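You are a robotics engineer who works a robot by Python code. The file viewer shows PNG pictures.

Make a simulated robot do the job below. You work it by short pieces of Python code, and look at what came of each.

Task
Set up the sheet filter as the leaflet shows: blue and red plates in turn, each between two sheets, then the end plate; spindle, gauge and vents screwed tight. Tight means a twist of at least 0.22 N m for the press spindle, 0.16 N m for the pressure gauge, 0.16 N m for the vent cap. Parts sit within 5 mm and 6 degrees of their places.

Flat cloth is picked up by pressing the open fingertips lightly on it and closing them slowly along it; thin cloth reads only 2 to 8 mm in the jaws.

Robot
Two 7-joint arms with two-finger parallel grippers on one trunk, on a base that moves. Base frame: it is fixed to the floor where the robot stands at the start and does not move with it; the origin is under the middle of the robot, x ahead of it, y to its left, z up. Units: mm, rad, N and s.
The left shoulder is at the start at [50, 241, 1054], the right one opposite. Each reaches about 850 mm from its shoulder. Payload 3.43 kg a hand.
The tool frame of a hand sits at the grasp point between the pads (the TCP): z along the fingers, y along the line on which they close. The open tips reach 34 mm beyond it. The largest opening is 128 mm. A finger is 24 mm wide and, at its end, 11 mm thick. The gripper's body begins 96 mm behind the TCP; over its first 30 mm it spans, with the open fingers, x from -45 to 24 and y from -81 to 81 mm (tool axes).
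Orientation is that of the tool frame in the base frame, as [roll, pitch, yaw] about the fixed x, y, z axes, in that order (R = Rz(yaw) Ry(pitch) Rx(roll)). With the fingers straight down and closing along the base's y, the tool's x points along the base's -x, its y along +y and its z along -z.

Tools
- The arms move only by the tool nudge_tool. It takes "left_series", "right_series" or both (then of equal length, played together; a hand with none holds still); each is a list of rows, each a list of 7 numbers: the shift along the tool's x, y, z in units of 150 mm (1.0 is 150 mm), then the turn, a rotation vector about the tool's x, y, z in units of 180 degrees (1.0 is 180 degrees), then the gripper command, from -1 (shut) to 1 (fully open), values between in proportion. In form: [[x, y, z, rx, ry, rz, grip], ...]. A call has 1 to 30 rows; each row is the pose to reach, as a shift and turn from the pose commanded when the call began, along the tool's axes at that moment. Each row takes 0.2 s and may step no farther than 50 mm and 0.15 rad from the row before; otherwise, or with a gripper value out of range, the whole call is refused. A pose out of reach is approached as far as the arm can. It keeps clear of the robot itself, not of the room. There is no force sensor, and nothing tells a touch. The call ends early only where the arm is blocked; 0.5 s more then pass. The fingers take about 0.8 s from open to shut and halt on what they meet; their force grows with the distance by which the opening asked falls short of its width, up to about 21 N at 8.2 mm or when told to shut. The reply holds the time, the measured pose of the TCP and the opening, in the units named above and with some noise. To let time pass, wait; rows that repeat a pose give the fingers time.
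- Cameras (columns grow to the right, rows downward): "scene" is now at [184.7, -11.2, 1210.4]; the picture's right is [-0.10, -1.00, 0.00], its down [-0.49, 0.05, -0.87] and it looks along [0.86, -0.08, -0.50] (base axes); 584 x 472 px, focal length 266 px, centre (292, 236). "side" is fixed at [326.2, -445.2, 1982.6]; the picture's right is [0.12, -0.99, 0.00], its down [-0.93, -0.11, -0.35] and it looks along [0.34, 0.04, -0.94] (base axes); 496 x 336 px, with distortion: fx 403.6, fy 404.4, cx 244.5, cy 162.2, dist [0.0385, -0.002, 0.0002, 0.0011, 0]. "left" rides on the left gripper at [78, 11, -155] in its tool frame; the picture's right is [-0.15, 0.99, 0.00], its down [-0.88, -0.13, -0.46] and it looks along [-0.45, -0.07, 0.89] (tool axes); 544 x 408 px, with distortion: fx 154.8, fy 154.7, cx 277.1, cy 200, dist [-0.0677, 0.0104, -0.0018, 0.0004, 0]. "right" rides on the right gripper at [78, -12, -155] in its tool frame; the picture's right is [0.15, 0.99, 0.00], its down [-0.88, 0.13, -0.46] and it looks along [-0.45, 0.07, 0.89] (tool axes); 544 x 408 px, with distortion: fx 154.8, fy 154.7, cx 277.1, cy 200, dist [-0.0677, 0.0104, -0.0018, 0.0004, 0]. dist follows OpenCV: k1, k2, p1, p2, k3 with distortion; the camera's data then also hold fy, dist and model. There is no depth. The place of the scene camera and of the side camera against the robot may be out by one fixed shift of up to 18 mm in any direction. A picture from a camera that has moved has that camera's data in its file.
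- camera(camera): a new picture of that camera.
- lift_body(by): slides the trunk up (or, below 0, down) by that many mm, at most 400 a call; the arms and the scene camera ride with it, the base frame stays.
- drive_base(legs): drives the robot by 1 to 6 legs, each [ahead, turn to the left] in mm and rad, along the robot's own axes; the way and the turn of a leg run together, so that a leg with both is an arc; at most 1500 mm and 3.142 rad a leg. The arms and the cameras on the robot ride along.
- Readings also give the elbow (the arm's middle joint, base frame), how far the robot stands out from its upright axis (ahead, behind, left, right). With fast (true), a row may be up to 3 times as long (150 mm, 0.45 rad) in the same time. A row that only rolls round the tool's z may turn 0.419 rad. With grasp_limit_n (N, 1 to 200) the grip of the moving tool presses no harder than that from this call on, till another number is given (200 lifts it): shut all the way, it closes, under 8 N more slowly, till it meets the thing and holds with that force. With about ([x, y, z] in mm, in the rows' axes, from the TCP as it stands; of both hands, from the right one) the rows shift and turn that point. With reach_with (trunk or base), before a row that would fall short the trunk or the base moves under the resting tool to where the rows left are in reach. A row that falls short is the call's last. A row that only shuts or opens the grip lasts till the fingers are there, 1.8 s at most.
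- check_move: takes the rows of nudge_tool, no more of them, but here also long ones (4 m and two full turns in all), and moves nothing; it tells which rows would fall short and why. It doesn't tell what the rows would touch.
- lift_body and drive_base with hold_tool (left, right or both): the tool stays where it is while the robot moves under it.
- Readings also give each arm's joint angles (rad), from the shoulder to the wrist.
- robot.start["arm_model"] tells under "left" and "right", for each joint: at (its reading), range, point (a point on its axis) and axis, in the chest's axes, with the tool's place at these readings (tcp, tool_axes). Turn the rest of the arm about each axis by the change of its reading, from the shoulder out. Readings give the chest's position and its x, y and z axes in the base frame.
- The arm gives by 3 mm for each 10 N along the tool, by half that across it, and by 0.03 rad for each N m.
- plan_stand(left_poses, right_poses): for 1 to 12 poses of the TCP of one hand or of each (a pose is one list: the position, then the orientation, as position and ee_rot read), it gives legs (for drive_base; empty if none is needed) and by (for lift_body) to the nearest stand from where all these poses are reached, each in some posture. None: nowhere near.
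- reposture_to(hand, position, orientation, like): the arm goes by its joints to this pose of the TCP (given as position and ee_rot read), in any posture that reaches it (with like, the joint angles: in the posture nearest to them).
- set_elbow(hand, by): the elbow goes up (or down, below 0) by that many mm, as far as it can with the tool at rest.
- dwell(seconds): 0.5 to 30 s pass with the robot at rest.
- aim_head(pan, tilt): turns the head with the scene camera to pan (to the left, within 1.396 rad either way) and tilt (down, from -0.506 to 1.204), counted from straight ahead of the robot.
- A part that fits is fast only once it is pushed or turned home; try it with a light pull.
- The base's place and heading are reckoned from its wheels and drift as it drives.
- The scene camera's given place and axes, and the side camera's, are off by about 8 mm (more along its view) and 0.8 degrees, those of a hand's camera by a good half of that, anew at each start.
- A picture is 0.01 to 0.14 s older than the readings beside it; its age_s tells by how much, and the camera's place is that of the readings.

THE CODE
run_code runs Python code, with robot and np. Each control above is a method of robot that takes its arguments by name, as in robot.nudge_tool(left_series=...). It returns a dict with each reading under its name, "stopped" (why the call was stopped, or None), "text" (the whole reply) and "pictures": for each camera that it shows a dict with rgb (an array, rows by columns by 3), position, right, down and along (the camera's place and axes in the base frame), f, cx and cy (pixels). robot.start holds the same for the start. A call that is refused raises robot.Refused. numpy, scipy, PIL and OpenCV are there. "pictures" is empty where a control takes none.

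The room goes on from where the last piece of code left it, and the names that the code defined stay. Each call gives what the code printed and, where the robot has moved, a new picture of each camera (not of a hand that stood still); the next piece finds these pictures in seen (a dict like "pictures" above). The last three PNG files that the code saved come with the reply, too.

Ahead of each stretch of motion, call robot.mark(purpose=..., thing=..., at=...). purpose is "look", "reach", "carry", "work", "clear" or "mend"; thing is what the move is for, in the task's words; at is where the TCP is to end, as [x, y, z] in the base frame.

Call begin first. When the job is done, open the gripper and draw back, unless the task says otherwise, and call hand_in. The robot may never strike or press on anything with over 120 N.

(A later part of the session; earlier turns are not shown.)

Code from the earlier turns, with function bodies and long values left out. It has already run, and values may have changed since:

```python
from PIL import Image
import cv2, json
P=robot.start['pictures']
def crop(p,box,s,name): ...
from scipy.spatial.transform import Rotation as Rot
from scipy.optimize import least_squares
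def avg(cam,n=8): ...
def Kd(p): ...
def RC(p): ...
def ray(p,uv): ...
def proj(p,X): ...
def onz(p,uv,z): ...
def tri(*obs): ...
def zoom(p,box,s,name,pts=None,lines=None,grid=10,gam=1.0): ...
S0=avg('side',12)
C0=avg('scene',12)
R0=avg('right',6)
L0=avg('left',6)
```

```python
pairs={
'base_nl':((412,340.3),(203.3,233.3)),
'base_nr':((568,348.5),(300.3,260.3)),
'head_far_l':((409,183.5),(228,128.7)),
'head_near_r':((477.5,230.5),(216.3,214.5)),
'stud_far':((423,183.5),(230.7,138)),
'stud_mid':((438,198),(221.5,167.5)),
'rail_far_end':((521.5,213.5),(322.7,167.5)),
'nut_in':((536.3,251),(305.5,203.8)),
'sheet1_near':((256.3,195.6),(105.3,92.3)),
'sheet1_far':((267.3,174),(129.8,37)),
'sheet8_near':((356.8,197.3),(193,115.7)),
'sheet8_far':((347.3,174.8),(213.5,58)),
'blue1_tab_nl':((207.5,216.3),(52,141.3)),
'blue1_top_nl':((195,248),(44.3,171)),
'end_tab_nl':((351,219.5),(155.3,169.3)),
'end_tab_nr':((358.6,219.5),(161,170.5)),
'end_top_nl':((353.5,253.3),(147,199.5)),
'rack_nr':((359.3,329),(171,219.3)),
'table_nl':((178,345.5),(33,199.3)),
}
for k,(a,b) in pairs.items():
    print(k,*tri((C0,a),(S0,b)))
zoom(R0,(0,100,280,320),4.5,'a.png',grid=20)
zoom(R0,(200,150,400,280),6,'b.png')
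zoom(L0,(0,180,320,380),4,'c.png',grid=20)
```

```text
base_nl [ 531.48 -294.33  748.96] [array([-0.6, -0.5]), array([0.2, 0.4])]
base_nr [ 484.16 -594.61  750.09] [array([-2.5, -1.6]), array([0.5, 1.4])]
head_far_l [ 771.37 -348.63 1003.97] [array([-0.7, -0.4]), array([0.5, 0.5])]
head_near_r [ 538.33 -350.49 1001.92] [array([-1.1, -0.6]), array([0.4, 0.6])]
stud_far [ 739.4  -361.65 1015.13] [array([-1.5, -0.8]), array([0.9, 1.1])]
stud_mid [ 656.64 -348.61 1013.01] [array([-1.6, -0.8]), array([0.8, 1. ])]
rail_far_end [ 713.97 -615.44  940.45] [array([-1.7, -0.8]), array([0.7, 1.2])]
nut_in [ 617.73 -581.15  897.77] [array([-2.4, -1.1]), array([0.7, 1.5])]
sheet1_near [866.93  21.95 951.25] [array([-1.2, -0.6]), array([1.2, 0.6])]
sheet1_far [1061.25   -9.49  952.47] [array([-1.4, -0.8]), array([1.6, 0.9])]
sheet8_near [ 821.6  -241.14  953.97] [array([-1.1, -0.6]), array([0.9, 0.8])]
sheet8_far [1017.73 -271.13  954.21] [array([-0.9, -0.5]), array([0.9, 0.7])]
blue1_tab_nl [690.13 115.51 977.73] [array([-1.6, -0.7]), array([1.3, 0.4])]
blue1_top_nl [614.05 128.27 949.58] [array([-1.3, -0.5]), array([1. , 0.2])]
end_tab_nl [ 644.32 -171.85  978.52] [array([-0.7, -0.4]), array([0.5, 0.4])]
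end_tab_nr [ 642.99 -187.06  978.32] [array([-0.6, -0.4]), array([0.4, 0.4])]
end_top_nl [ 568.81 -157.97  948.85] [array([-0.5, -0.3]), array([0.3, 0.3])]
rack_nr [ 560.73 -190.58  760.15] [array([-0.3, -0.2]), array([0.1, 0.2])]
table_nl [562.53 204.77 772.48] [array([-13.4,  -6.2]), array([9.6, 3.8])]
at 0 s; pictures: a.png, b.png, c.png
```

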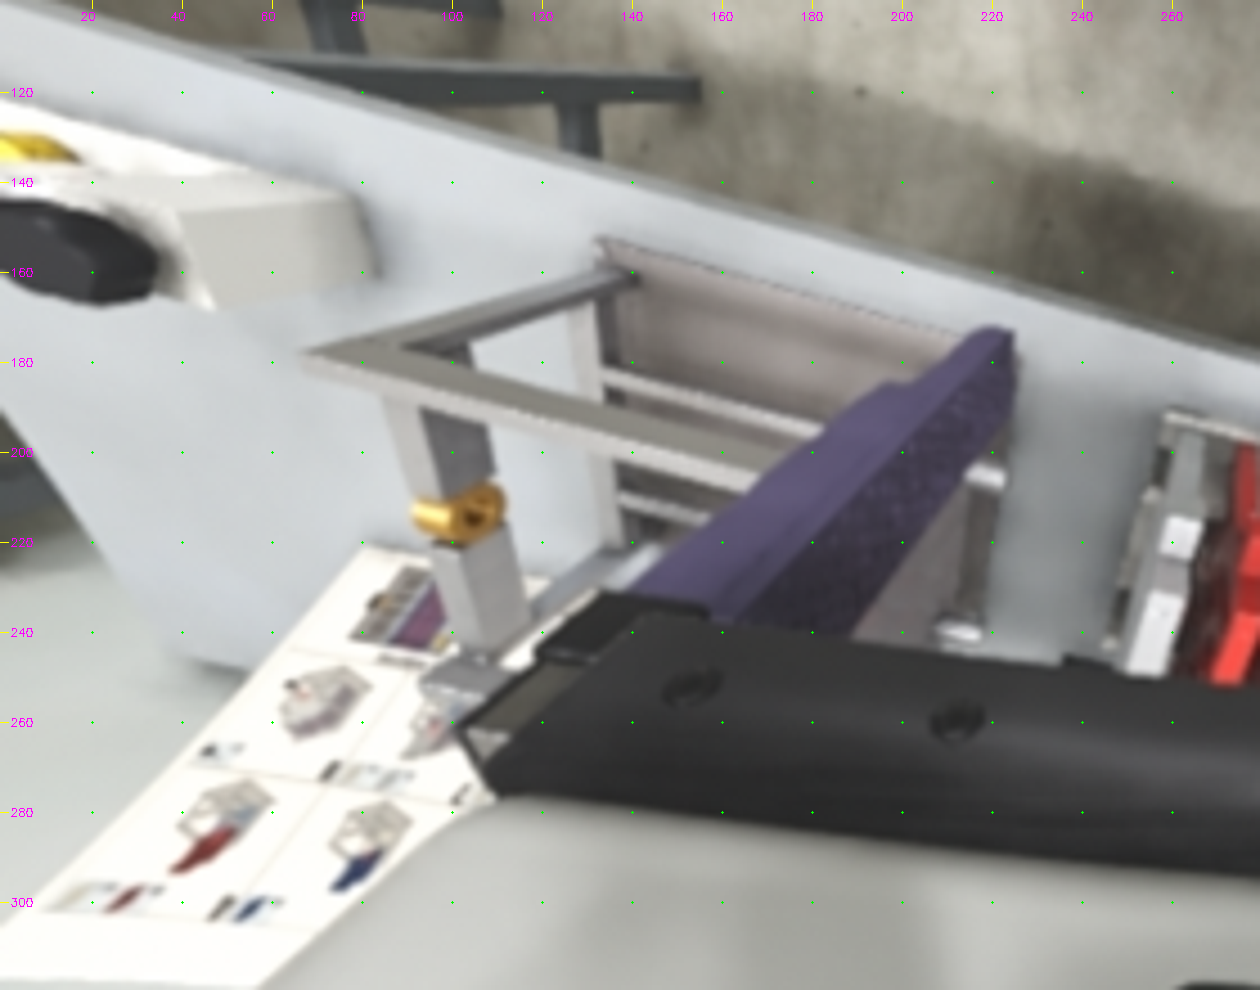

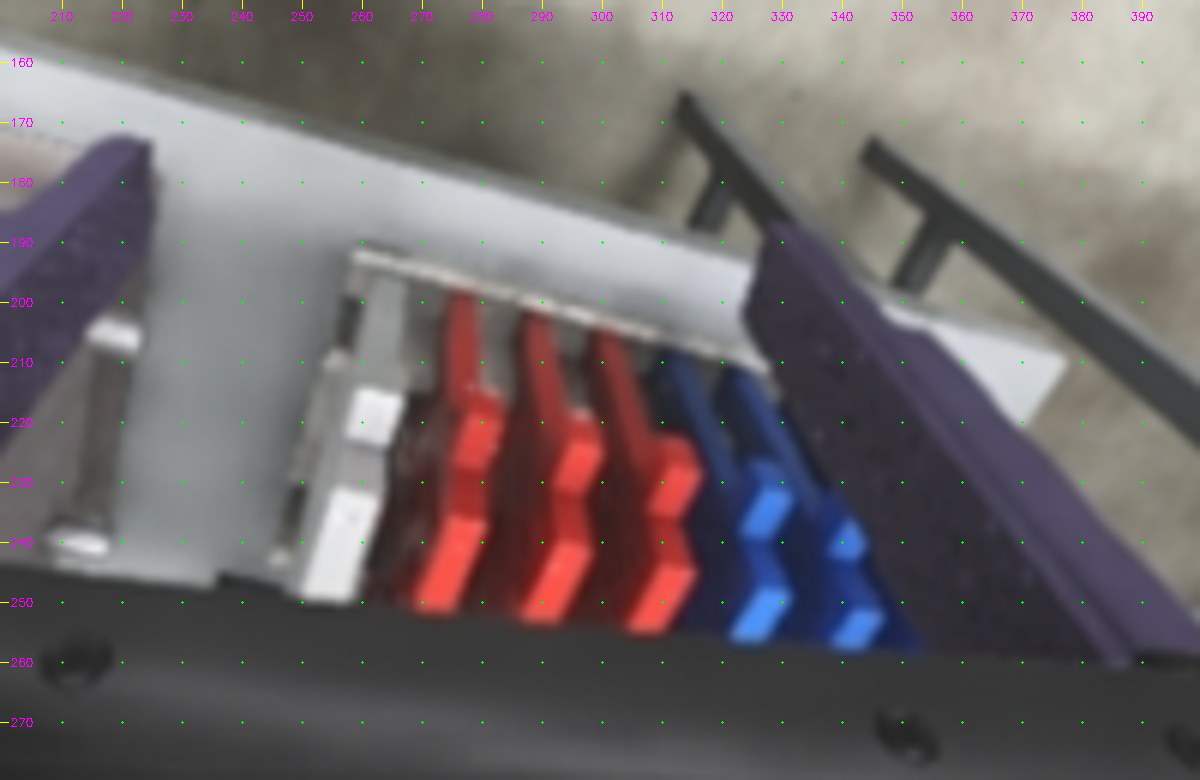

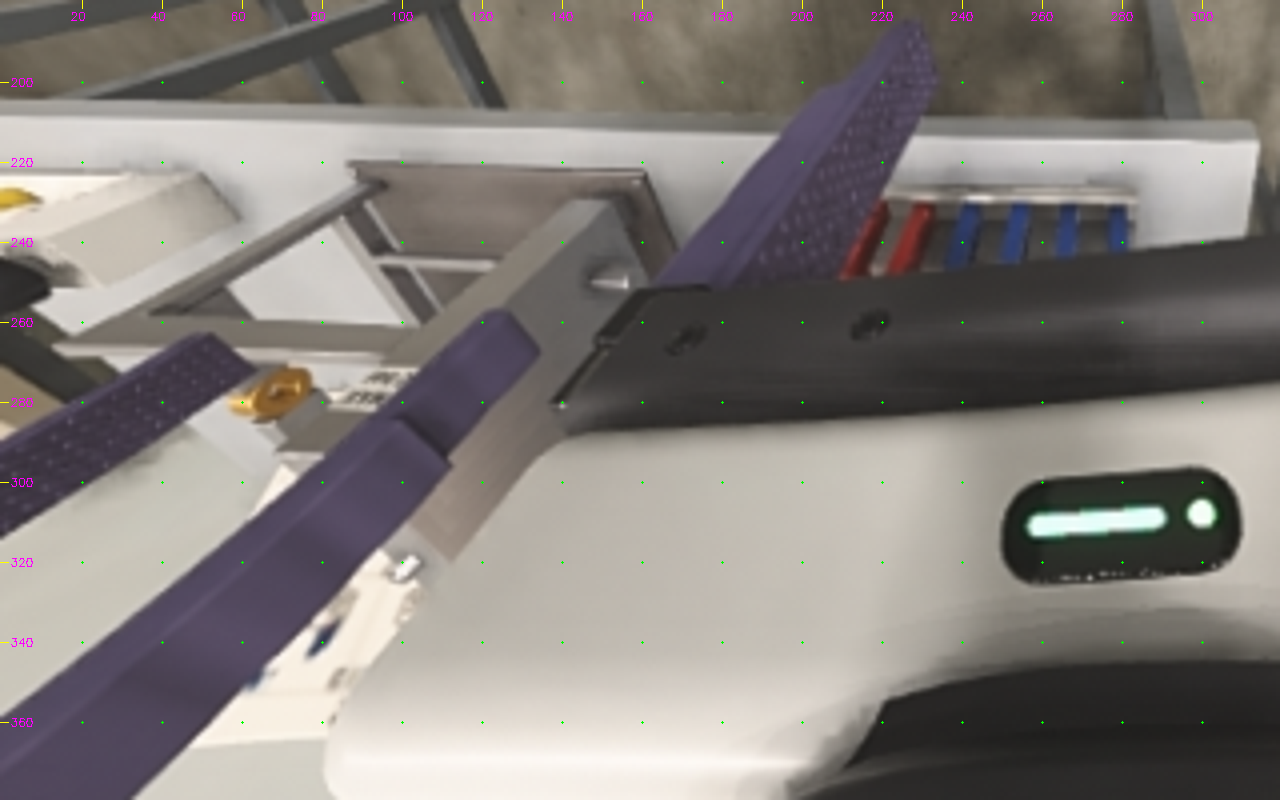

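```python
zoom(R0,(200,0,544,200),3.6,'a.png',grid=20)
zoom(L0,(0,0,344,220),3.6,'b.png',grid=20)
th=np.radians(-8.95)
U=np.array([np.cos(th),np.sin(th),0]);V=np.array([-np.sin(th),np.cos(th),0]);Z=np.array([0,0,1.])
T=np.array([U,V,Z]).T
uv=lambda X:np.array(X)@T
W=lambda u,v,z:T@np.array([u,v,z],float)
for k,(a,b) in pairs.items():
    print(k,uv(tri((C0,a),(S0,b))[0]))
for n,q,z in [('tbl nl',(33,199.3),745),('tbl fl',(109.5,40.5),745),('tbl edge',(190,243.5),745),('tbl edge',(345,289),745),('knob',(383,258),860),('gauge',(405.5,269),820),('cap1',(425,277),790),('cap2',(442.5,278.5),790)]:
    print(n,uv(onz(S0,q,z)))
def Rdown(pitch=0,yaw=0,lean=0):
    # fingers down, closing along V; pitch>0 tips point forward(+U); lean>0 tips point to -V
    R=np.array([-U,V,-Z]).T
    return Rot.from_rotvec(-V*pitch).as_matrix()@Rot.from_rotvec(Z*yaw).as_matrix()@R if lean==0 else Rot.from_rotvec(-U*lean).as_matrix()@Rdown(pitch,yaw)
def pose(p,R): return list(map(float,p))+list(map(float,Rot.from_matrix(R).as_euler('xyz')))
for pit in (0,.3,.6,.8):
    R=Rdown(pit)
    ps=[pose(W(951,157,950),R),pose(W(951,-110,950),R),pose(W(951,157,1190),R),pose(W(702,-420,1220),R),pose(W(702,-420,980),R),pose(W(702,-280,980),R)]
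    try:
        r=robot.plan_stand(left_poses=ps); print(pit,R[:,2],r['text'])
    except Exception as e: print(e)
```

```text
base_nl [ 570.8  -208.06  748.96]
base_nr [ 570.77 -512.05  750.09]
head_far_l [ 816.22 -224.38 1003.97]
head_near_r [ 586.3  -262.48 1001.92]
stud_far [ 786.66 -242.21 1015.13]
stud_mid [ 702.88 -242.21 1013.01]
rail_far_end [ 801.03 -496.87  940.45]
nut_in [ 700.62 -477.97  897.77]
sheet1_near [852.96 156.55 951.25]
sheet1_far [1049.81  155.73  952.47]
sheet8_near [ 849.12 -110.38  953.97]
sheet8_far [1047.52 -109.49  954.21]
blue1_tab_nl [663.76 221.47 977.73]
blue1_top_nl [586.62 222.24 949.58]
end_tab_nl [663.21 -69.52 978.52]
end_tab_nr [664.27 -84.75 978.32]
end_top_nl [586.46 -67.56 948.85]
rack_nr [ 583.55 -101.02  760.15]
table_nl [523.83 289.79 772.48]
tbl nl [530.15 339.19 745.  ]
tbl fl [1149.52  337.74  745.  ]
tbl edge [ 531.94 -177.14  745.  ]
tbl edge [ 531.62 -653.28  745.  ]
knob [ 625.73 -712.25  860.  ]
gauge [ 621.72 -787.63  820.  ]
cap1 [ 621.1  -852.95  790.  ]
cap2 [ 630.71 -899.95  790.  ]
0 [ 0.  0. -1.] legs: [[0.0, -0.244], [309.2, 0.0], [0.0, -1.326]]
by: 100.0
0.3 [ 0.29 -0.05 -0.96] legs: [[0.0, -0.785], [318.2, 0.0], [0.0, -0.262]]
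by: 100.0
0.6 [ 0.56 -0.09 -0.83] legs: [[0.0, -0.895], [480.2, 0.0], [0.0, 0.634]]
by: 100.0
0.8 [ 0.71 -0.11 -0.7 ] legs: [[0.0, -0.927], [375.0, 0.0], [0.0, 0.403]]
by: 100.0
at 0 s; pictures: scene, side, a.png, b.png
```

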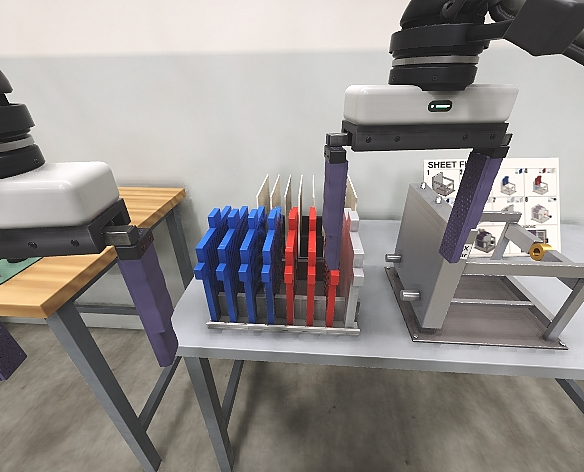

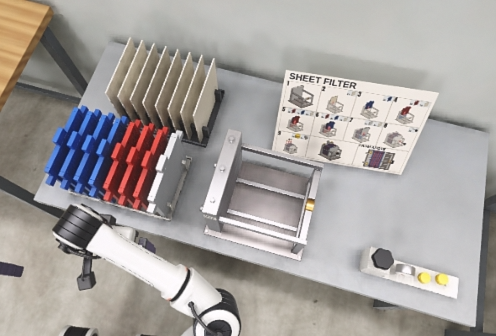

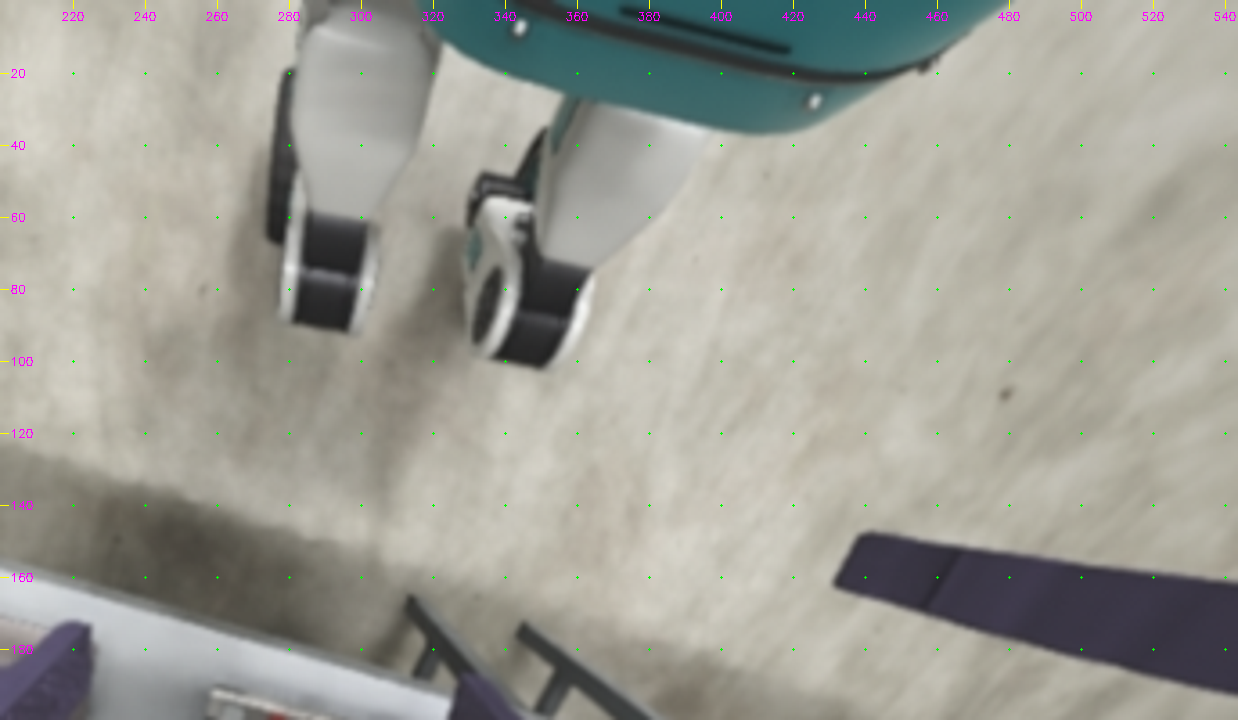

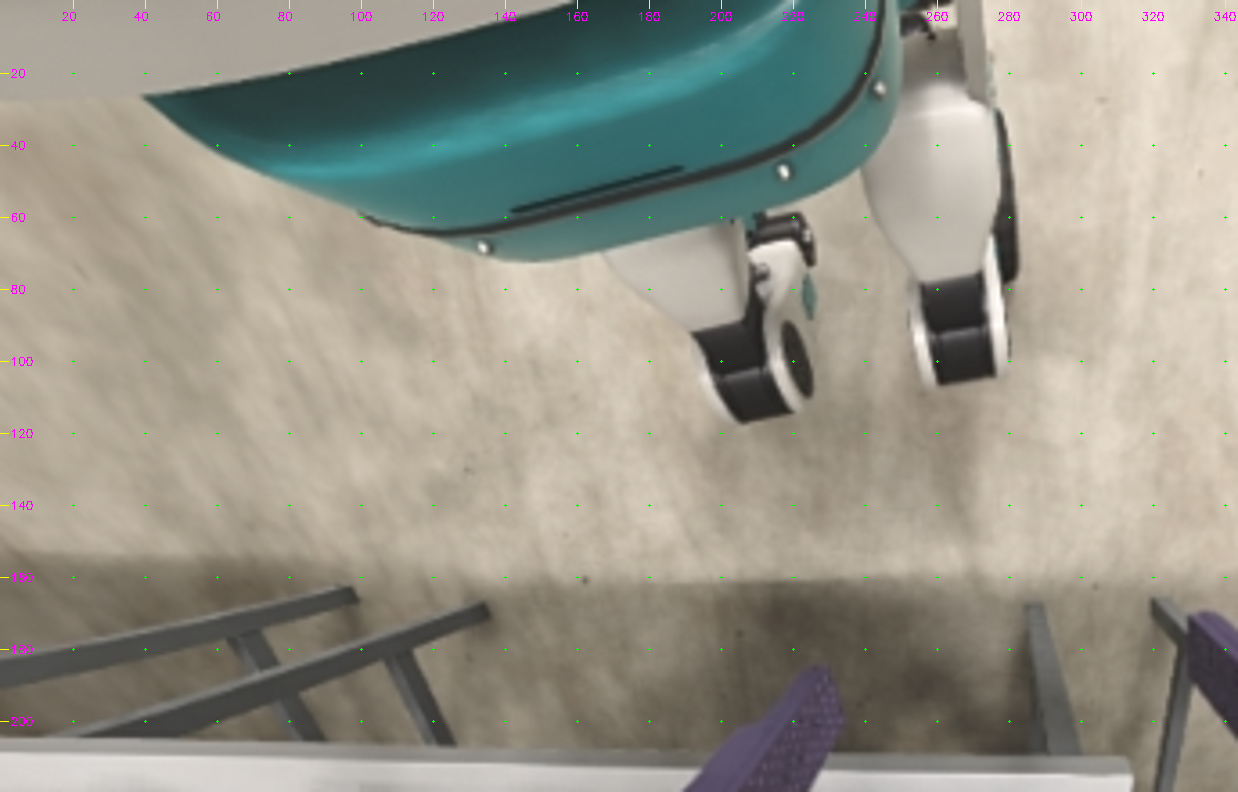

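```python
print('right knee',tri((R0,(289,75)),(L0,(206,102.5))), 'front',tri((R0,(289,91)),(L0,(212,116))))
print('left knee',tri((R0,(350,87.5)),(L0,(266,91))))
print('screwR',tri((R0,(344,7.5)),(L0,(134.5,68))),'screwL',tri((R0,(426,27.7)),(L0,(217.5,47.3))))
print('leg',uv(onz(R0,(314,165.5),0)),uv(onz(R0,(154,119),0)))
AM=robot.start['arm_model']
def fk(hand,q,full=False):
    m=AM[hand]; R=np.eye(3); t=np.zeros(3); pts=[];axs=[]
    for i in range(7):
        a=np.array(m['axis'][i]);a=a/np.linalg.norm(a);p=np.array(m['point'][i])
        pts.append(R@p+t);axs.append(R@a)
        Ri=Rot.from_rotvec(a*(q[i]-m['at'][i])).as_matrix()
        t=R@(p-Ri@p)+t; R=R@Ri
    P=R@np.array(m['tcp'])+t; A=R@np.array(m['tool_axes']).T
    return (P,A,np.array(pts),np.array(axs)) if full else (P,A)
def ik(hand,P,A,q0=None,w=0.02,margin=.03):
    m=AM[hand]; q0=np.array(m['at'] if q0 is None else q0); lo,hi=np.array(m['range']).T; lo=lo+margin;hi=hi-margin
    q0=np.clip(q0,lo+1e-4,hi-1e-4)
    def f(q):
        p,a=fk(hand,q); return np.r_[(p-P)/100,Rot.from_matrix(a@A.T).as_rotvec()*2,w*(q-q0)]
    r=least_squares(f,q0,bounds=(lo,hi),max_nfev=60); e=f(r.x)
    return r.x,np.linalg.norm(e[:3])*100,np.linalg.norm(e[3:6])/2
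for h in ('left','right'):
    P,A,pts,axs=fk(h,AM[h]['at'],True); print(np.linalg.norm(pts[3]-pts[1]),np.linalg.norm(pts[5]-pts[3]),np.linalg.norm(P-pts[5]))
```

```text
right knee (array([ 132.28, -146.5 ,  378.54]), [array([ 0. , -0.6]), array([0.3, 0.5])]) front (array([ 191.95, -135.88,  378.65]), [array([ 0. , -0.9]), array([0.4, 0.8])])
left knee (array([137.68, 130.77, 401.8 ]), [array([ 0.1, -0.8]), array([0.2, 0.8])])
screwR (array([130.18, -80.54, 844.59]), [array([-0.,  0.]), array([-0., -0.])]) screwL (array([130.65,  78.18, 846.24]), [array([-0.3,  0.6]), array([-0.2, -0.5])])
leg [567.22 258.68   0.  ] [ 587.48 -988.53    0.  ]
310.5995653570687 300.6658943079511 236.00019067788907
310.62429074365707 300.6111109057681 236.00021186431167
at 0 s; pictures: none, as the robot has not moved
```

```python
def Rz(a): return Rot.from_rotvec([0,0,a]).as_matrix()
def rows_rel(P0,A0,poses):
    out=[]
    for P,A,g in poses:
        out.append([float(x) for x in np.r_[A0.T@(P-P0)/150,Rot.from_matrix(A0.T@A).as_rotvec()/np.pi,g]])
    return out
def meas(r,h): return np.array(r[h+'_position'],float),Rot.from_euler('xyz',r[h+'_ee_rot']).as_matrix()
PL,AL=meas(robot.start,'left')
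def emu(bu,bv,hd,lift,pit,yawp):
    B=W(bu,bv,lift);Rb=Rz(th+hd)
    f=lambda u,v,z,R:(Rb.T@(W(u,v,z)-B),Rb.T@R,0)
    Rs=Rdown(pit);Rp=Rdown(0,yawp)
    ps=[f(800,-110,1200,Rs),f(951,-110,1000,Rs),f(951,-110,955,Rs),f(951,-110,1170,Rs),f(800,-240,1230,Rs),f(701,-300,1200,Rs),f(701,-290,990,Rs),f(701,-290,1070,Rs),
        f(686,-50,1070,Rdown(0,yawp/2)),f(686,215,1050,Rp),f(686,215,985,Rp),f(686,215,1230,Rp),f(701,-240,1265,Rp),f(701,-445,1200,Rp),f(701,-445,1020,Rp),f(701,-400,1020,Rp),f(701,-400,1080,Rp),
        f(800,-150,1080,Rdown(0,yawp/2)),f(951,157,1020,Rs),f(951,157,955,Rs),f(951,157,1170,Rs)]
    return ps
for cfg in [(285,-270,-.6,176,0,-np.pi/2),(285,-270,-.6,176,0,np.pi/2),(290,-280,-.5,176,.2,-np.pi/2)]:
    ps=emu(*cfg); print(cfg)
    q=None
    for P,A,g in ps:
        q,e,er=ik('left',P-np.array([0,0,1054.7]),A,q); print('   ',P,q,round(e,1),round(er,3))
    for k in (range(0,13),range(9,21)):
        try: print(robot.check_move(left_series=rows_rel(PL,AL,[ps[i] for i in k]))['text'])
        except Exception as e: print('ref',e)
```

```text
(285, -270, -0.6, 176, 0, -1.5707963267948966)
    [ 334.71  422.84 1024.  ] [ 2.86  1.33 -2.33  1.87 -1.17  1.98 -2.03] 0.1 0.0
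    [459.33 508.11 824.  ] [ 2.22  1.17 -2.45  1.42 -1.29  1.34 -2.43] 0.0 0.0
    [459.33 508.11 779.  ] [ 2.11  1.16 -2.46  1.41 -1.29  1.23 -2.43] 0.0 0.0
    [459.33 508.11 994.  ] [ 2.48  1.05 -2.37  1.24 -1.2   1.73 -2.49] 0.0 0.0
    [ 408.11  315.55 1054.  ] [ 2.66  0.89 -2.27  1.69 -0.94  1.73 -1.93] 0.0 0.0
    [ 360.28  210.13 1024.  ] [ 2.66  0.76 -2.21  1.96 -0.82  1.53 -1.61] 0.0 0.0
    [354.63 218.38 814.  ] [ 2.29  0.79 -2.43  2.23 -1.33  1.06 -1.38] 0.0 0.0
    [354.63 218.38 894.  ] [ 2.46  0.83 -2.32  2.19 -1.12  1.25 -1.48] 0.0 0.0
    [206.74 408.   894.  ] [ 2.07  1.96 -1.61  2.46 -1.35  1.98 -2.77] 0.1 0.0
    [ 57.11 626.71 874.  ] [-0.4   2.54 -1.63  1.77 -2.58 -0.95 -2.97] 15.4 0.077
    [ 57.11 626.71 809.  ] [-0.34  2.49 -1.54  1.91 -2.59 -0.64 -2.97] 0.0 0.0
    [  57.11  626.71 1054.  ] [-0.66  2.54 -2.05  1.28 -2.36 -1.79 -2.97] 31.3 0.201
    [ 326.4   259.65 1089.  ] [ 0.1   2.54 -0.27  1.94 -2.83 -1.24 -1.31] 36.8 0.907
    [ 442.15   90.46 1024.  ] [-0.25  2.54  0.23  2.15 -2.83 -0.52 -1.23] 43.5 0.852
    [442.15  90.46 844.  ] [-1.12  2.54  1.13  1.92 -1.29  1.15 -2.92] 24.9 0.136
    [416.74 127.6  844.  ] [-1.12  2.54  1.12  1.94 -1.29  1.25 -2.9 ] 5.4 0.03
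    [416.74 127.6  904.  ] [-1.12  2.54  1.31  1.88 -1.22  1.46 -2.91] 0.8 0.004
    [357.29 389.83 904.  ] [-1.04  1.71  1.29  2.05 -1.39  1.76 -2.7 ] 0.0 0.0
    [308.57 728.47 844.  ] [-1.12  1.51  1.25  1.15 -1.69  1.65 -2.97] 8.8 0.075
    [308.57 728.47 779.  ] [-1.12  1.51  1.02  1.14 -1.6   1.45 -2.97] 7.8 0.071
    [308.57 728.47 994.  ] [ 0.06  1.78  0.22  1.04 -1.57  1.86 -2.97] 15.7 0.114
left hand would fall short: row 10, 11, 12, 13 (row 10: joint 6, 7 at its end (1 is at the shoulder); short by 234.0 mm and 0.698 rad; another posture of the arm reaches the last pose; with reach_with the robot looks for a place from which the rows are in reach)
left hand would fall short: row 1, 2, 3, 4, 5, 6, 10, 11, 12 (row 1: joint 6, 7 at its end (1 is at the shoulder); short by 276.0 mm and 0.454 rad; another posture of the arm reaches the last pose; with reach_with the robot looks for a place from which the rows are in reach)
(285, -270, -0.6, 176, 0, 1.5707963267948966)
    [ 334.71  422.84 1024.  ] [ 2.86  1.33 -2.33  1.87 -1.17  1.98 -2.03] 0.1 0.0
    [459.33 508.11 824.  ] [ 2.22  1.17 -2.45  1.42 -1.29  1.34 -2.43] 0.0 0.0
    [459.33 508.11 779.  ] [ 2.11  1.16 -2.46  1.41 -1.29  1.23 -2.43] 0.0 0.0
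    [459.33 508.11 994.  ] [ 2.48  1.05 -2.37  1.24 -1.2   1.73 -2.49] 0.0 0.0
    [ 408.11  315.55 1054.  ] [ 2.66  0.89 -2.27  1.69 -0.94  1.73 -1.93] 0.0 0.0
    [ 360.28  210.13 1024.  ] [ 2.66  0.76 -2.21  1.96 -0.82  1.53 -1.61] 0.0 0.0
    [354.63 218.38 814.  ] [ 2.29  0.79 -2.43  2.23 -1.33  1.06 -1.38] 0.0 0.0
    [354.63 218.38 894.  ] [ 2.46  0.83 -2.32  2.19 -1.12  1.25 -1.48] 0.0 0.0
    [206.74 408.   894.  ] [ 2.07  1.96 -1.61  2.46 -1.35  1.98 -1.2 ] 0.0 0.0
    [ 57.11 626.71 874.  ] [ 1.87  2.43 -1.41  1.89 -1.68  1.98 -1.55] 0.0 0.0
    [ 57.11 626.71 809.  ] [ 1.92  2.49 -1.61  1.91 -1.78  1.82 -1.58] 0.0 0.0
    [  57.11  626.71 1054.  ] [ 1.13  2.45 -0.83  1.61 -1.19  1.98 -1.6 ] 0.0 0.0
    [ 326.4   259.65 1089.  ] [ 0.01  2.54  0.46  1.9  -0.53  1.55 -0.41] 0.1 0.0
    [ 442.15   90.46 1024.  ] [-1.08  2.54  1.57  1.72 -1.13  1.64  0.19] 24.0 0.141
    [442.15  90.46 844.  ] [-1.12  2.54  1.13  1.92 -1.29  1.15  0.22] 24.9 0.136
    [416.74 127.6  844.  ] [-1.12  2.54  1.12  1.94 -1.29  1.25  0.24] 5.4 0.031
    [416.74 127.6  904.  ] [-1.12  2.54  1.31  1.88 -1.22  1.46  0.23] 0.8 0.005
    [357.29 389.83 904.  ] [-1.06  1.71  1.31  2.05 -1.39  1.76 -1.13] 0.0 0.0
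    [308.57 728.47 844.  ] [-1.12  1.51  1.25  1.15 -1.69  1.65 -2.97] 8.8 0.075
    [308.57 728.47 779.  ] [-1.12  1.51  1.02  1.14 -1.6   1.45 -2.97] 7.8 0.071
    [308.57 728.47 994.  ] [ 0.06  1.78  0.22  1.04 -1.57  1.86 -2.97] 15.7 0.114
every row is in reach
left hand would fall short: row 5, 6, 10, 11, 12 (row 5: joint 2 at its end (1 is at the shoulder); short by 63.0 mm and 0.0 rad; another posture of the arm reaches the last pose; with reach_with the robot looks for a place from which the rows are in reach)
(290, -280, -0.5, 176, 0.2, -1.5707963267948966)
    [ 366.06  393.7  1024.  ] [ 2.24  1.34 -1.62  2.   -1.36  1.98 -1.97] 0.0 0.0
    [498.58 466.09 824.  ] [ 1.8   1.23 -1.86  1.59 -1.65  1.36 -2.27] 0.0 0.0
    [498.58 466.09 779.  ] [ 1.72  1.22 -1.9   1.58 -1.68  1.25 -2.25] 0.0 0.0
    [498.58 466.09 994.  ] [ 2.09  1.13 -1.74  1.44 -1.54  1.76 -2.36] 0.0 0.0
    [ 428.39  279.61 1054.  ] [ 2.25  0.92 -1.67  1.81 -1.26  1.87 -1.75] 0.0 0.0
    [ 370.27  179.49 1024.  ] [ 2.26  0.75 -1.64  2.04 -1.14  1.74 -1.36] 0.0 0.0
    [365.48 188.27 814.  ] [ 1.87  0.81 -1.92  2.3  -1.7   1.41 -1.16] 0.0 0.0
    [365.48 188.27 894.  ] [ 2.02  0.83 -1.79  2.27 -1.45  1.54 -1.24] 0.0 0.0
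    [237.25 391.7  894.  ] [ 2.09  1.82 -1.69  2.42 -1.35  1.91 -2.77] 0.0 0.0
    [110.21 624.26 874.  ] [-0.27  2.54 -1.45  1.72 -2.83 -0.91 -2.76] 21.1 0.104
    [110.21 624.26 809.  ] [-0.31  2.51 -1.38  1.9  -2.8  -0.6  -2.76] 0.0 0.0
    [ 110.21  624.26 1054.  ] [-0.82  2.54 -2.03  1.21 -2.22 -1.92 -2.97] 37.7 0.227
    [ 341.51  232.15 1089.  ] [ 0.09  2.54 -0.18  2.   -2.83 -1.15 -1.36] 29.3 0.894
    [ 439.79   52.24 1024.  ] [-0.3   2.54  0.33  2.17 -2.83 -0.47 -1.27] 49.8 0.874
    [439.79  52.24 844.  ] [-1.12  2.54  1.14  1.97 -1.3   1.08 -2.97] 40.8 0.214
    [418.22  91.73 844.  ] [-1.12  2.54  1.14  1.98 -1.3   1.18 -2.96] 20.0 0.11
    [418.22  91.73 904.  ] [-1.12  2.54  1.32  1.92 -1.23  1.38 -2.97] 14.9 0.087
    [385.24 358.59 904.  ] [-1.03  1.86  1.23  1.99 -1.36  1.68 -2.74] 0.0 0.0
    [370.57 700.4  844.  ] [-1.12  1.52  1.22  1.27 -1.67  1.46 -2.97] 2.2 0.021
    [370.57 700.4  779.  ] [-1.12  1.52  1.    1.26 -1.6   1.25 -2.97] 1.7 0.017
    [370.57 700.4  994.  ] [-0.06  1.75  0.37  1.16 -1.58  1.71 -2.97] 6.9 0.056
left hand would fall short: row 10, 11, 12, 13 (row 10: joint 6, 7 at its end (1 is at the shoulder); short by 230.0 mm and 0.681 rad; another posture of the arm reaches the last pose; with reach_with the robot looks for a place from which the rows are in reach)
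left hand would fall short: row 1, 2, 3, 4, 5, 6, 7, 8, 12 (row 1: joint 6, 7 at its end (1 is at the shoulder); short by 263.0 mm and 0.524 rad; another posture of the arm reaches the last pose; with reach_with the robot looks for a place from which the rows are in reach)
at 0 s; pictures: scene, side
```

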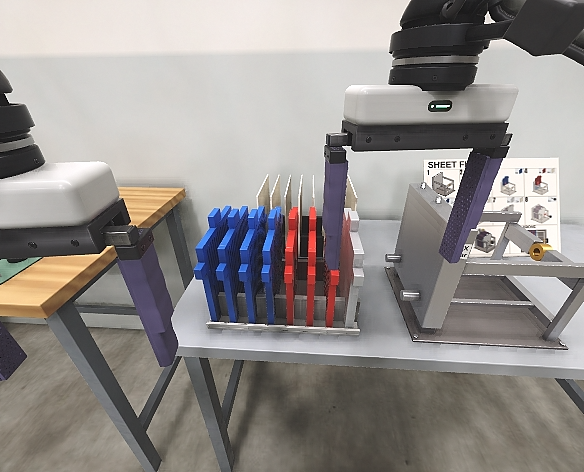

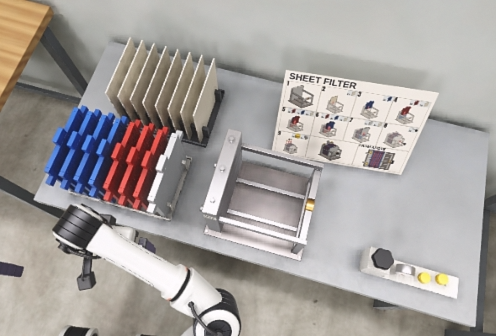

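```python
def emu2(bu,bv,hd,lift,pit):
    B=W(bu,bv,lift);Rb=Rz(th+hd); yawp=np.pi/2
    f=lambda u,v,z,R:(Rb.T@(W(u,v,z)-B),Rb.T@R,0)
    Rs=Rdown(pit);Rp=Rdown(0,yawp);Rh=Rdown(0,yawp/2)
    a=[f(800,-110,1200,Rs),f(951,-110,955,Rs),f(951,-110,1170,Rs),f(800,-240,1230,Rs),f(701,-290,990,Rs),f(701,-290,1070,Rs),
        f(686,-50,1070,Rh),f(686,215,1050,Rp),f(686,215,985,Rp),f(686,215,1225,Rp),f(701,0,1260,Rp),f(701,-240,1260,Rp),f(701,-445,1200,Rp),f(701,-445,1020,Rp),f(701,-400,1020,Rp),f(701,-400,1080,Rp)]
    b=[f(701,-240,1200,Rh),f(701,-400,1080,Rp),f(800,-150,1080,Rh),f(951,157,1020,Rs),f(951,157,955,Rs),f(951,157,1170,Rs),f(800,-240,1230,Rs),f(701,-430,1190,Rs),f(701,-430,990,Rs),f(701,-430,1070,Rs),f(686,-50,1070,Rh),f(686,215,1050,Rp),f(686,215,985,Rp),f(686,215,1225,Rp)]
    return a,b
for cfg in [(290,-210,-.5,176,0),(295,-170,-.45,176,0),(305,-190,-.35,176,0),(285,-170,-.6,176,0),(290,-210,-.5,150,0)]:
    print(cfg)
    for ps in emu2(*cfg):
        try: print('   ',robot.check_move(left_series=rows_rel(PL,AL,ps))['text'][:200])
        except Exception as e: print('ref',e)
```

```text
(290, -210, -0.5, 176, 0)
    left hand would fall short: row 13, 14, 15, 16 (row 13: joint 2 at its end (1 is at the shoulder); short by 173.0 mm and 0.017 rad; another posture of the arm reaches the last pose; with reach_with th
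    every row is in reach
(295, -170, -0.45, 176, 0)
    left hand would fall short: row 12, 13, 14, 15, 16 (row 12: joint 2 at its end (1 is at the shoulder); short by 25.0 mm and 0.0 rad; another posture of the arm reaches the last pose; with reach_with t
    every row is in reach
(305, -190, -0.35, 176, 0)
    left hand would fall short: row 12, 13, 14, 15, 16 (row 12: joint 2 at its end (1 is at the shoulder); short by 49.0 mm and 0.0 rad; the last pose is in reach with the trunk moved by -150.0 mm; with r
    left hand would fall short: row 2, 8, 9, 10, 11 (row 2: the arm would meet the other arm; short by 30.0 mm and 0.122 rad; another posture of the arm reaches the last pose; with reach_with the robot lo
(285, -170, -0.6, 176, 0)
    left hand would fall short: row 13, 14, 15, 16 (row 13: joint 2 at its end (1 is at the shoulder); short by 171.0 mm and 0.0 rad; another posture of the arm reaches the last pose; with reach_with the 
    every row is in reach
(290, -210, -0.5, 150, 0)
    left hand would fall short: row 13, 14, 15, 16 (row 13: joint 2 at its end (1 is at the shoulder); short by 183.0 mm and 0.017 rad; another posture of the arm reaches the last pose; with reach_with th
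    every row is in reach
at 0 s; pictures: scene, side
```

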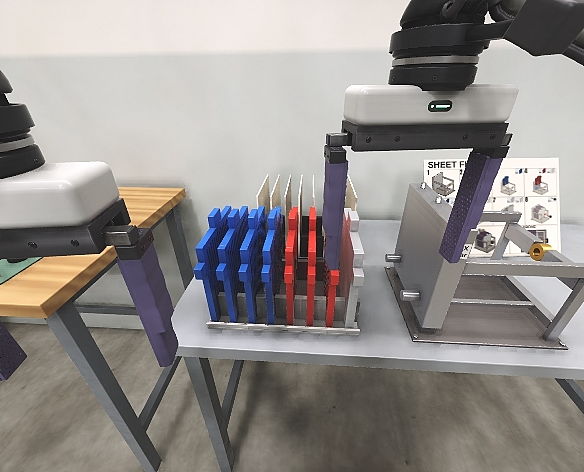

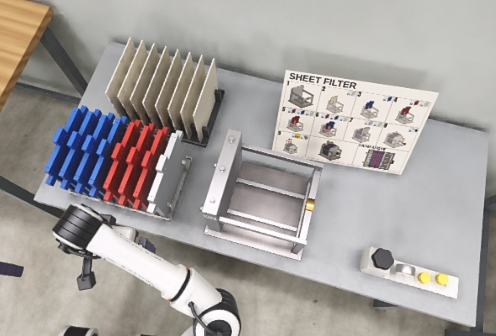

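```python
import time
PR,AR=meas(robot.start,'right')
def emu3(bu,bv,hd,lift,pit):
    B=W(bu,bv,lift);Rb=Rz(th+hd); yawp=np.pi/2
    f=lambda u,v,z,R:(Rb.T@(W(u,v,z)-B),Rb.T@R,0)
    Rs=Rdown(pit);Rp=Rdown(0,yawp);Rh=Rdown(pit/2,yawp/2)
    a=[f(800,-110,1200,Rs),f(701,-290,990,Rs),f(701,-290,1070,Rs),
        f(700,-50,1070,Rh),f(686,215,1050,Rp),f(686,215,985,Rp),f(686,215,1225,Rp),f(730,0,1250,Rp),f(730,-240,1262,Rp),f(701,-445,1200,Rp),f(701,-445,1020,Rp),f(701,-400,1020,Rp),f(701,-400,1080,Rp),f(800,-150,1080,Rh),f(951,157,1020,Rs),f(951,157,955,Rs),f(951,157,1170,Rs)]
    b=[f(800,-110,1200,Rs),f(951,-110,955,Rs),f(951,-110,1170,Rs),f(800,-240,1230,Rs),f(701,-430,1190,Rs),f(701,-430,990,Rs),f(701,-430,1070,Rs),f(700,-200,1070,Rh),f(686,-35,1050,Rp),f(686,-35,985,Rp),f(686,-35,1225,Rp),f(720,-240,1262,Rp),f(701,-330,1200,Rp),f(701,-330,1020,Rp),f(701,-280,1020,Rp)]
    return a,b
t0=time.time()
for cfg in [(273,-276,-.2,176,.4),(290,-290,-.2,176,.35),(250,-260,-.3,176,.4),(270,-280,-.3,176,.35),(230,-253,-.4,176,.35),(260,-280,-.4,176,.3),(290,-290,-.1,176,.45),(290,-300,0,176,.55)]:
    print(cfg)
    for ps in emu3(*cfg):
        try: print('   ',robot.check_move(left_series=rows_rel(PL,AL,ps),right_series=rows_rel(PR,AR,[(np.array([300,-450,1000.]),AR,1)]*len(ps)))['text'][:160])
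        except Exception as e: print('ref',e)
print(time.time()-t0)
```

```text
(273, -276, -0.2, 176, 0.4)
    left hand would fall short: row 9, 10, 11, 12, 13, 14 (row 9: joint 2 at its end (1 is at the shoulder); short by 44.0 mm and 0.0 rad; another posture of the ar
    right hand would fall short: row 1, 2, 3, 4, 5, 6, 7, 8, 9, 10, 11, 12, 13, 14, 15 (row 1: joint 1, 6 at its end (1 is at the shoulder); short by 35.0 mm and 0.
(290, -290, -0.2, 176, 0.35)
    left hand would fall short: row 9, 10, 11, 12, 13, 14, 17 (row 9: joint 2 at its end (1 is at the shoulder); short by 24.0 mm and 0.0 rad; another posture of th
    right hand would fall short: row 1, 2, 3, 4, 5, 6, 7, 8, 9, 10, 11, 12, 13, 14, 15 (row 1: joint 1, 6 at its end (1 is at the shoulder); short by 35.0 mm and 0.
(250, -260, -0.3, 176, 0.4)
    left hand would fall short: row 9, 10, 11, 12, 13, 14 (row 9: joint 2 at its end (1 is at the shoulder); short by 21.0 mm and 0.0 rad; another posture of the ar
    right hand would fall short: row 1, 2, 3, 4, 5, 6, 7, 8, 9, 10, 11, 12, 13, 14, 15 (row 1: joint 1, 6 at its end (1 is at the shoulder); short by 35.0 mm and 0.
(270, -280, -0.3, 176, 0.35)
    left hand would fall short: row 10, 11, 12, 13, 14, 17 (row 10: joint 2 at its end (1 is at the shoulder); short by 206.0 mm and 0.017 rad; another posture of t
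    right hand would fall short: row 1, 2, 3, 4, 5, 6, 7, 8, 9, 10, 11, 12, 13, 14, 15 (row 1: joint 1, 6 at its end (1 is at the shoulder); short by 35.0 mm and 0.
(230, -253, -0.4, 176, 0.35)
    left hand would fall short: row 10, 11, 12, 13, 14, 17 (row 10: joint 2 at its end (1 is at the shoulder); short by 195.0 mm and 0.0 rad; another posture of the
    right hand would fall short: row 1, 2, 3, 4, 5, 6, 7, 8, 9, 10, 11, 12, 13, 14, 15 (row 1: joint 1, 6 at its end (1 is at the shoulder); short by 35.0 mm and 0.
(260, -280, -0.4, 176, 0.3)
    left hand would fall short: row 10, 11, 12, 13, 14, 17 (row 10: joint 2 at its end (1 is at the shoulder); short by 149.0 mm and 0.0 rad; another posture of the
    left hand would fall short: row 11 (row 11: joint 1, 6 at its end (1 is at the shoulder); short by 20.0 mm and 0.0 rad; another posture of the arm reaches the l
(290, -290, -0.1, 176, 0.45)
    left hand would fall short: row 7, 10 (row 7: joint 1, 6 at its end (1 is at the shoulder); short by 71.0 mm and 0.0 rad; another posture of the arm reaches the
    right hand would fall short: row 1, 2, 3, 4, 5, 6, 7, 8, 9, 10, 11, 12, 13, 14, 15 (row 1: joint 1, 6 at its end (1 is at the shoulder); short by 35.0 mm and 0.
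(290, -300, 0, 176, 0.55)
    left hand would fall short: row 10, 17 (row 10: the arm would meet the robot's body; short by 31.0 mm and 0.0 rad; another posture of the arm reaches the last p
    right hand would fall short: row 1, 2, 3, 4, 5, 6, 7, 8, 9, 10, 11, 12, 13, 14, 15 (row 1: joint 1, 6 at its end (1 is at the shoulder); short by 35.0 mm and 0.
69.35512280464172
at 0 s; pictures: scene, side
```

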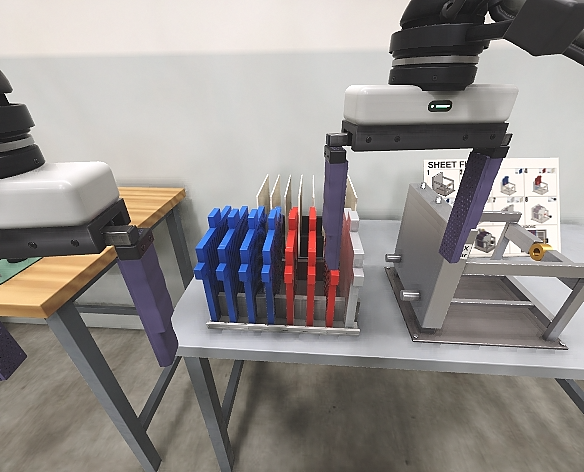

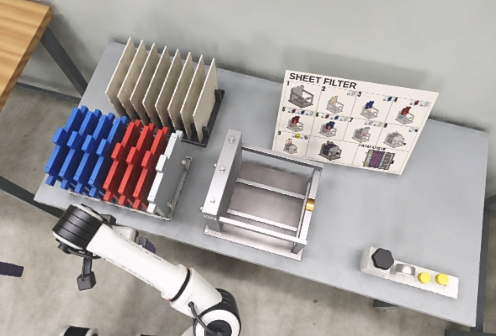

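```python
for h in ('left','right'):
    P,A,pts,axs=fk(h,np.zeros(7),True); print(h,P,'\n',A,'\n',np.c_[pts,axs])
```

```text
left [  50.04  241.19 -845.96] 
 [[-1. -0.  0.]
 [-0.  1. -0.]
 [-0. -0. -1.]] 
 [[  50.    176.8     0.      0.     -1.      0.  ]
 [  50.    241.2     0.      1.      0.     -0.  ]
 [  50.    241.17  -93.01   -0.     -0.      1.  ]
 [  69.99  241.16 -309.95    0.     -1.      0.  ]
 [  49.98  241.13 -405.94    0.      0.      1.  ]
 [  50.    241.18 -609.96    0.     -1.      0.  ]
 [  49.98  241.15 -664.96   -0.      0.      1.  ]]
right [  49.88 -241.26 -845.92] 
 [[-1. -0. -0.]
 [-0.  1.  0.]
 [ 0.  0. -1.]] 
 [[  50.   -176.7     0.      0.     -1.      0.  ]
 [  50.   -241.1     0.     -1.      0.     -0.  ]
 [  50.   -241.13  -92.96    0.      0.     -1.  ]
 [  70.   -241.11 -309.98    0.     -1.     -0.  ]
 [  49.92 -241.09 -405.97   -0.      0.     -1.  ]
 [  49.94 -241.12 -609.92    0.     -1.     -0.  ]
 [  49.88 -241.18 -664.92   -0.      0.     -1.  ]]
at 0 s; pictures: none, as the robot has not moved
```

```python
LO,HI=np.array(AM['left']['range']).T
def Ry_(a): return Rot.from_rotvec(np.outer(np.atleast_1d(a),[0,1,0])).as_matrix()
SW=np.radians(np.arange(-20,175,4.))
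def aik(P,A,hand='left',sw=SW):
    # P in chest frame. swivel 0 = elbow down, 90 = elbow outward, 180 = up
    if hand=='right':
        M=np.diag([1,-1,1.]);P=M@P;A=M@A@M
    S=np.array([50,241.2,0]);Wp=P-236*A[:,2];d=Wp-S;L=np.linalg.norm(d)
    l1=np.hypot(20,310);l2=np.hypot(20,300)
    if L>l1+l2-.5: return None
    q4=np.pi-np.arccos((l1*l1+l2*l2-L*L)/(2*l1*l2))+np.arctan2(20,310)+np.arctan2(20,300)
    R4=Ry_(-q4)[0];e0=np.array([20,0,-310.]);w0=e0+R4@np.array([-20,0,-300.])
    a0=w0/L;b0=e0-a0*(e0@a0);b0/=np.linalg.norm(b0);F0=np.array([a0,b0,np.cross(a0,b0)]).T
    a=d/L;dn=np.array([0,0,-1.]);dn=dn-a*(dn@a);dn/=np.linalg.norm(dn);out=np.cross(a,dn)
    b=np.outer(np.cos(sw),dn)+np.outer(np.sin(sw),out)
    F=np.stack([np.tile(a,(len(sw),1)),b,np.cross(a,b)],2);Rs=F@F0.T
    e=Rot.from_matrix(Rs).as_euler('YXZ');q1=-e[:,0];q2=e[:,1];q3=e[:,2]
    q1=np.where(q1<-2,q1+2*np.pi,q1)
    Rw=np.transpose(Rs@R4,(0,2,1))@(A@np.diag([-1,1,-1.]))
    e=Rot.from_matrix(Rw).as_euler('ZYZ');w=lambda x:(x+np.pi)%(2*np.pi)-np.pi
    q=np.c_[q1,q2,q3,np.full(len(sw),q4),w(e[:,0]+np.pi),e[:,1],w(e[:,2]+np.pi)]
    E=S+Rs@e0
    return q,E,Wp
P,A=fk('left',AM['left']['at']);q,E,Wp=aik(P,A);i=np.argmin(np.abs(q-AM['left']['at']).sum(1));print(q[i],np.degrees(SW[i]))
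P,A=fk('right',AM['right']['at']);q,E,Wp=aik(P,A,'right');i=np.argmin(np.abs(q-AM['right']['at']).sum(1));print(q[i],np.degrees(SW[i]))
HEAD=np.array([90,0,150.])
def margin(P,A,hand='left'):
    r=aik(P,A,hand)
    if r is None: return -1,0,None
    q,E,Wp=r
    m=np.minimum(q-LO,HI-q); m[:,3]=np.minimum(m[:,3],(q[:,3]-.5))
    m=m.min(1)
    t=np.linspace(0,1,6)[:,None,None]; seg=E[None]*(1-t)+Wp*t
    dh=np.linalg.norm(seg-HEAD,axis=2).min(0); m=np.minimum(m,(dh-210)/200)
    i=np.argmax(m); return m[i],np.degrees(SW[i]),q[i]
def keyposes(pit,mode,tilt=0,v0=215,v1=-445):
    Rs=Rdown(pit)
    ks=[(951,157,955,Rs),(951,157,1165,Rs),(951,-110,1165,Rs),(760,-240,1225,Rs),(701,-430,1160,Rs),(701,-430,990,Rs),(701,-290,990,Rs),(701,-290,1210,Rs)]
    if mode=='end':
        Rp=Rdown(0,np.pi/2);Rt=Rdown(tilt,np.pi/2)
        ks+=[(686,v0,985,Rp),(686,v0,1080,Rp),(700,v0,1225,Rt),(730,0,1250,Rt),(730,-240,1262,Rt),(701,-320,1200,Rp),(701,v1,1190,Rp),(701,v1,1020,Rp)]
    else:
        ks+=[(686,v0,975,Rs),(686,v0,1215,Rs),(730,0,1235,Rs),(730,-240,1250,Rs),(701,-320,1190,Rs),(701,v1,1180,Rs),(701,v1,1010,Rs)]
    return ks
def ev(bu,bv,hd,ks,lift=170,hand='left'):
    B=W(bu,bv,1054.7+lift);Rb=Rz(th+hd)
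    return [margin(Rb.T@(W(u,v,z)-B),Rb.T@R,hand) for u,v,z,R in ks]
import itertools,warnings; warnings.simplefilter('ignore')
for mode,tilts in (('face',[0]),('end',[0,.3,.5])):
  for tilt in tilts:
    res=[]
    for bu,bv,hd,pit in itertools.product((170,210,250,290),(-340,-280,-220,-160),(-.7,-.5,-.3,-.1),(.2,.4,.6,.8)):
        res.append((min(m[0] for m in ev(bu,bv,hd,keyposes(pit,mode,tilt))),bu,bv,hd,pit))
    res.sort(reverse=True); print(mode,tilt,[tuple(round(float(x),2) for x in r) for r in res[:5]])
```

```text
[ 1.82  0.66 -1.14  1.98 -1.12  2.   -1.67] 80.0
[ 1.97  0.59 -1.29  1.63 -1.17  2.02 -1.95] 84.0
face 0 [(0.21, 170.0, -220.0, -0.3, 0.8), (0.19, 170.0, -160.0, -0.5, 0.8), (0.16, 210.0, -220.0, -0.3, 0.6), (0.15, 210.0, -220.0, -0.3, 0.8), (0.1, 170.0, -220.0, -0.5, 0.8)]
end 0 [(0.12, 210.0, -340.0, -0.1, 0.8), (0.11, 170.0, -340.0, -0.3, 0.8), (0.1, 290.0, -340.0, -0.1, 0.4), (0.09, 210.0, -340.0, -0.3, 0.8), (0.09, 210.0, -340.0, -0.3, 0.6)]
end 0.3 [(0.15, 210.0, -340.0, -0.1, 0.8), (0.09, 250.0, -340.0, -0.1, 0.6), (0.08, 250.0, -280.0, -0.1, 0.4), (0.07, 250.0, -280.0, -0.1, 0.6), (0.05, 170.0, -340.0, -0.3, 0.8)]
end 0.5 [(0.15, 210.0, -340.0, -0.1, 0.8), (0.14, 170.0, -340.0, -0.3, 0.8), (0.14, 250.0, -340.0, -0.1, 0.6), (0.13, 290.0, -340.0, -0.1, 0.4), (0.08, 250.0, -280.0, -0.1, 0.4)]
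at 0 s; pictures: none, as the robot has not moved
```

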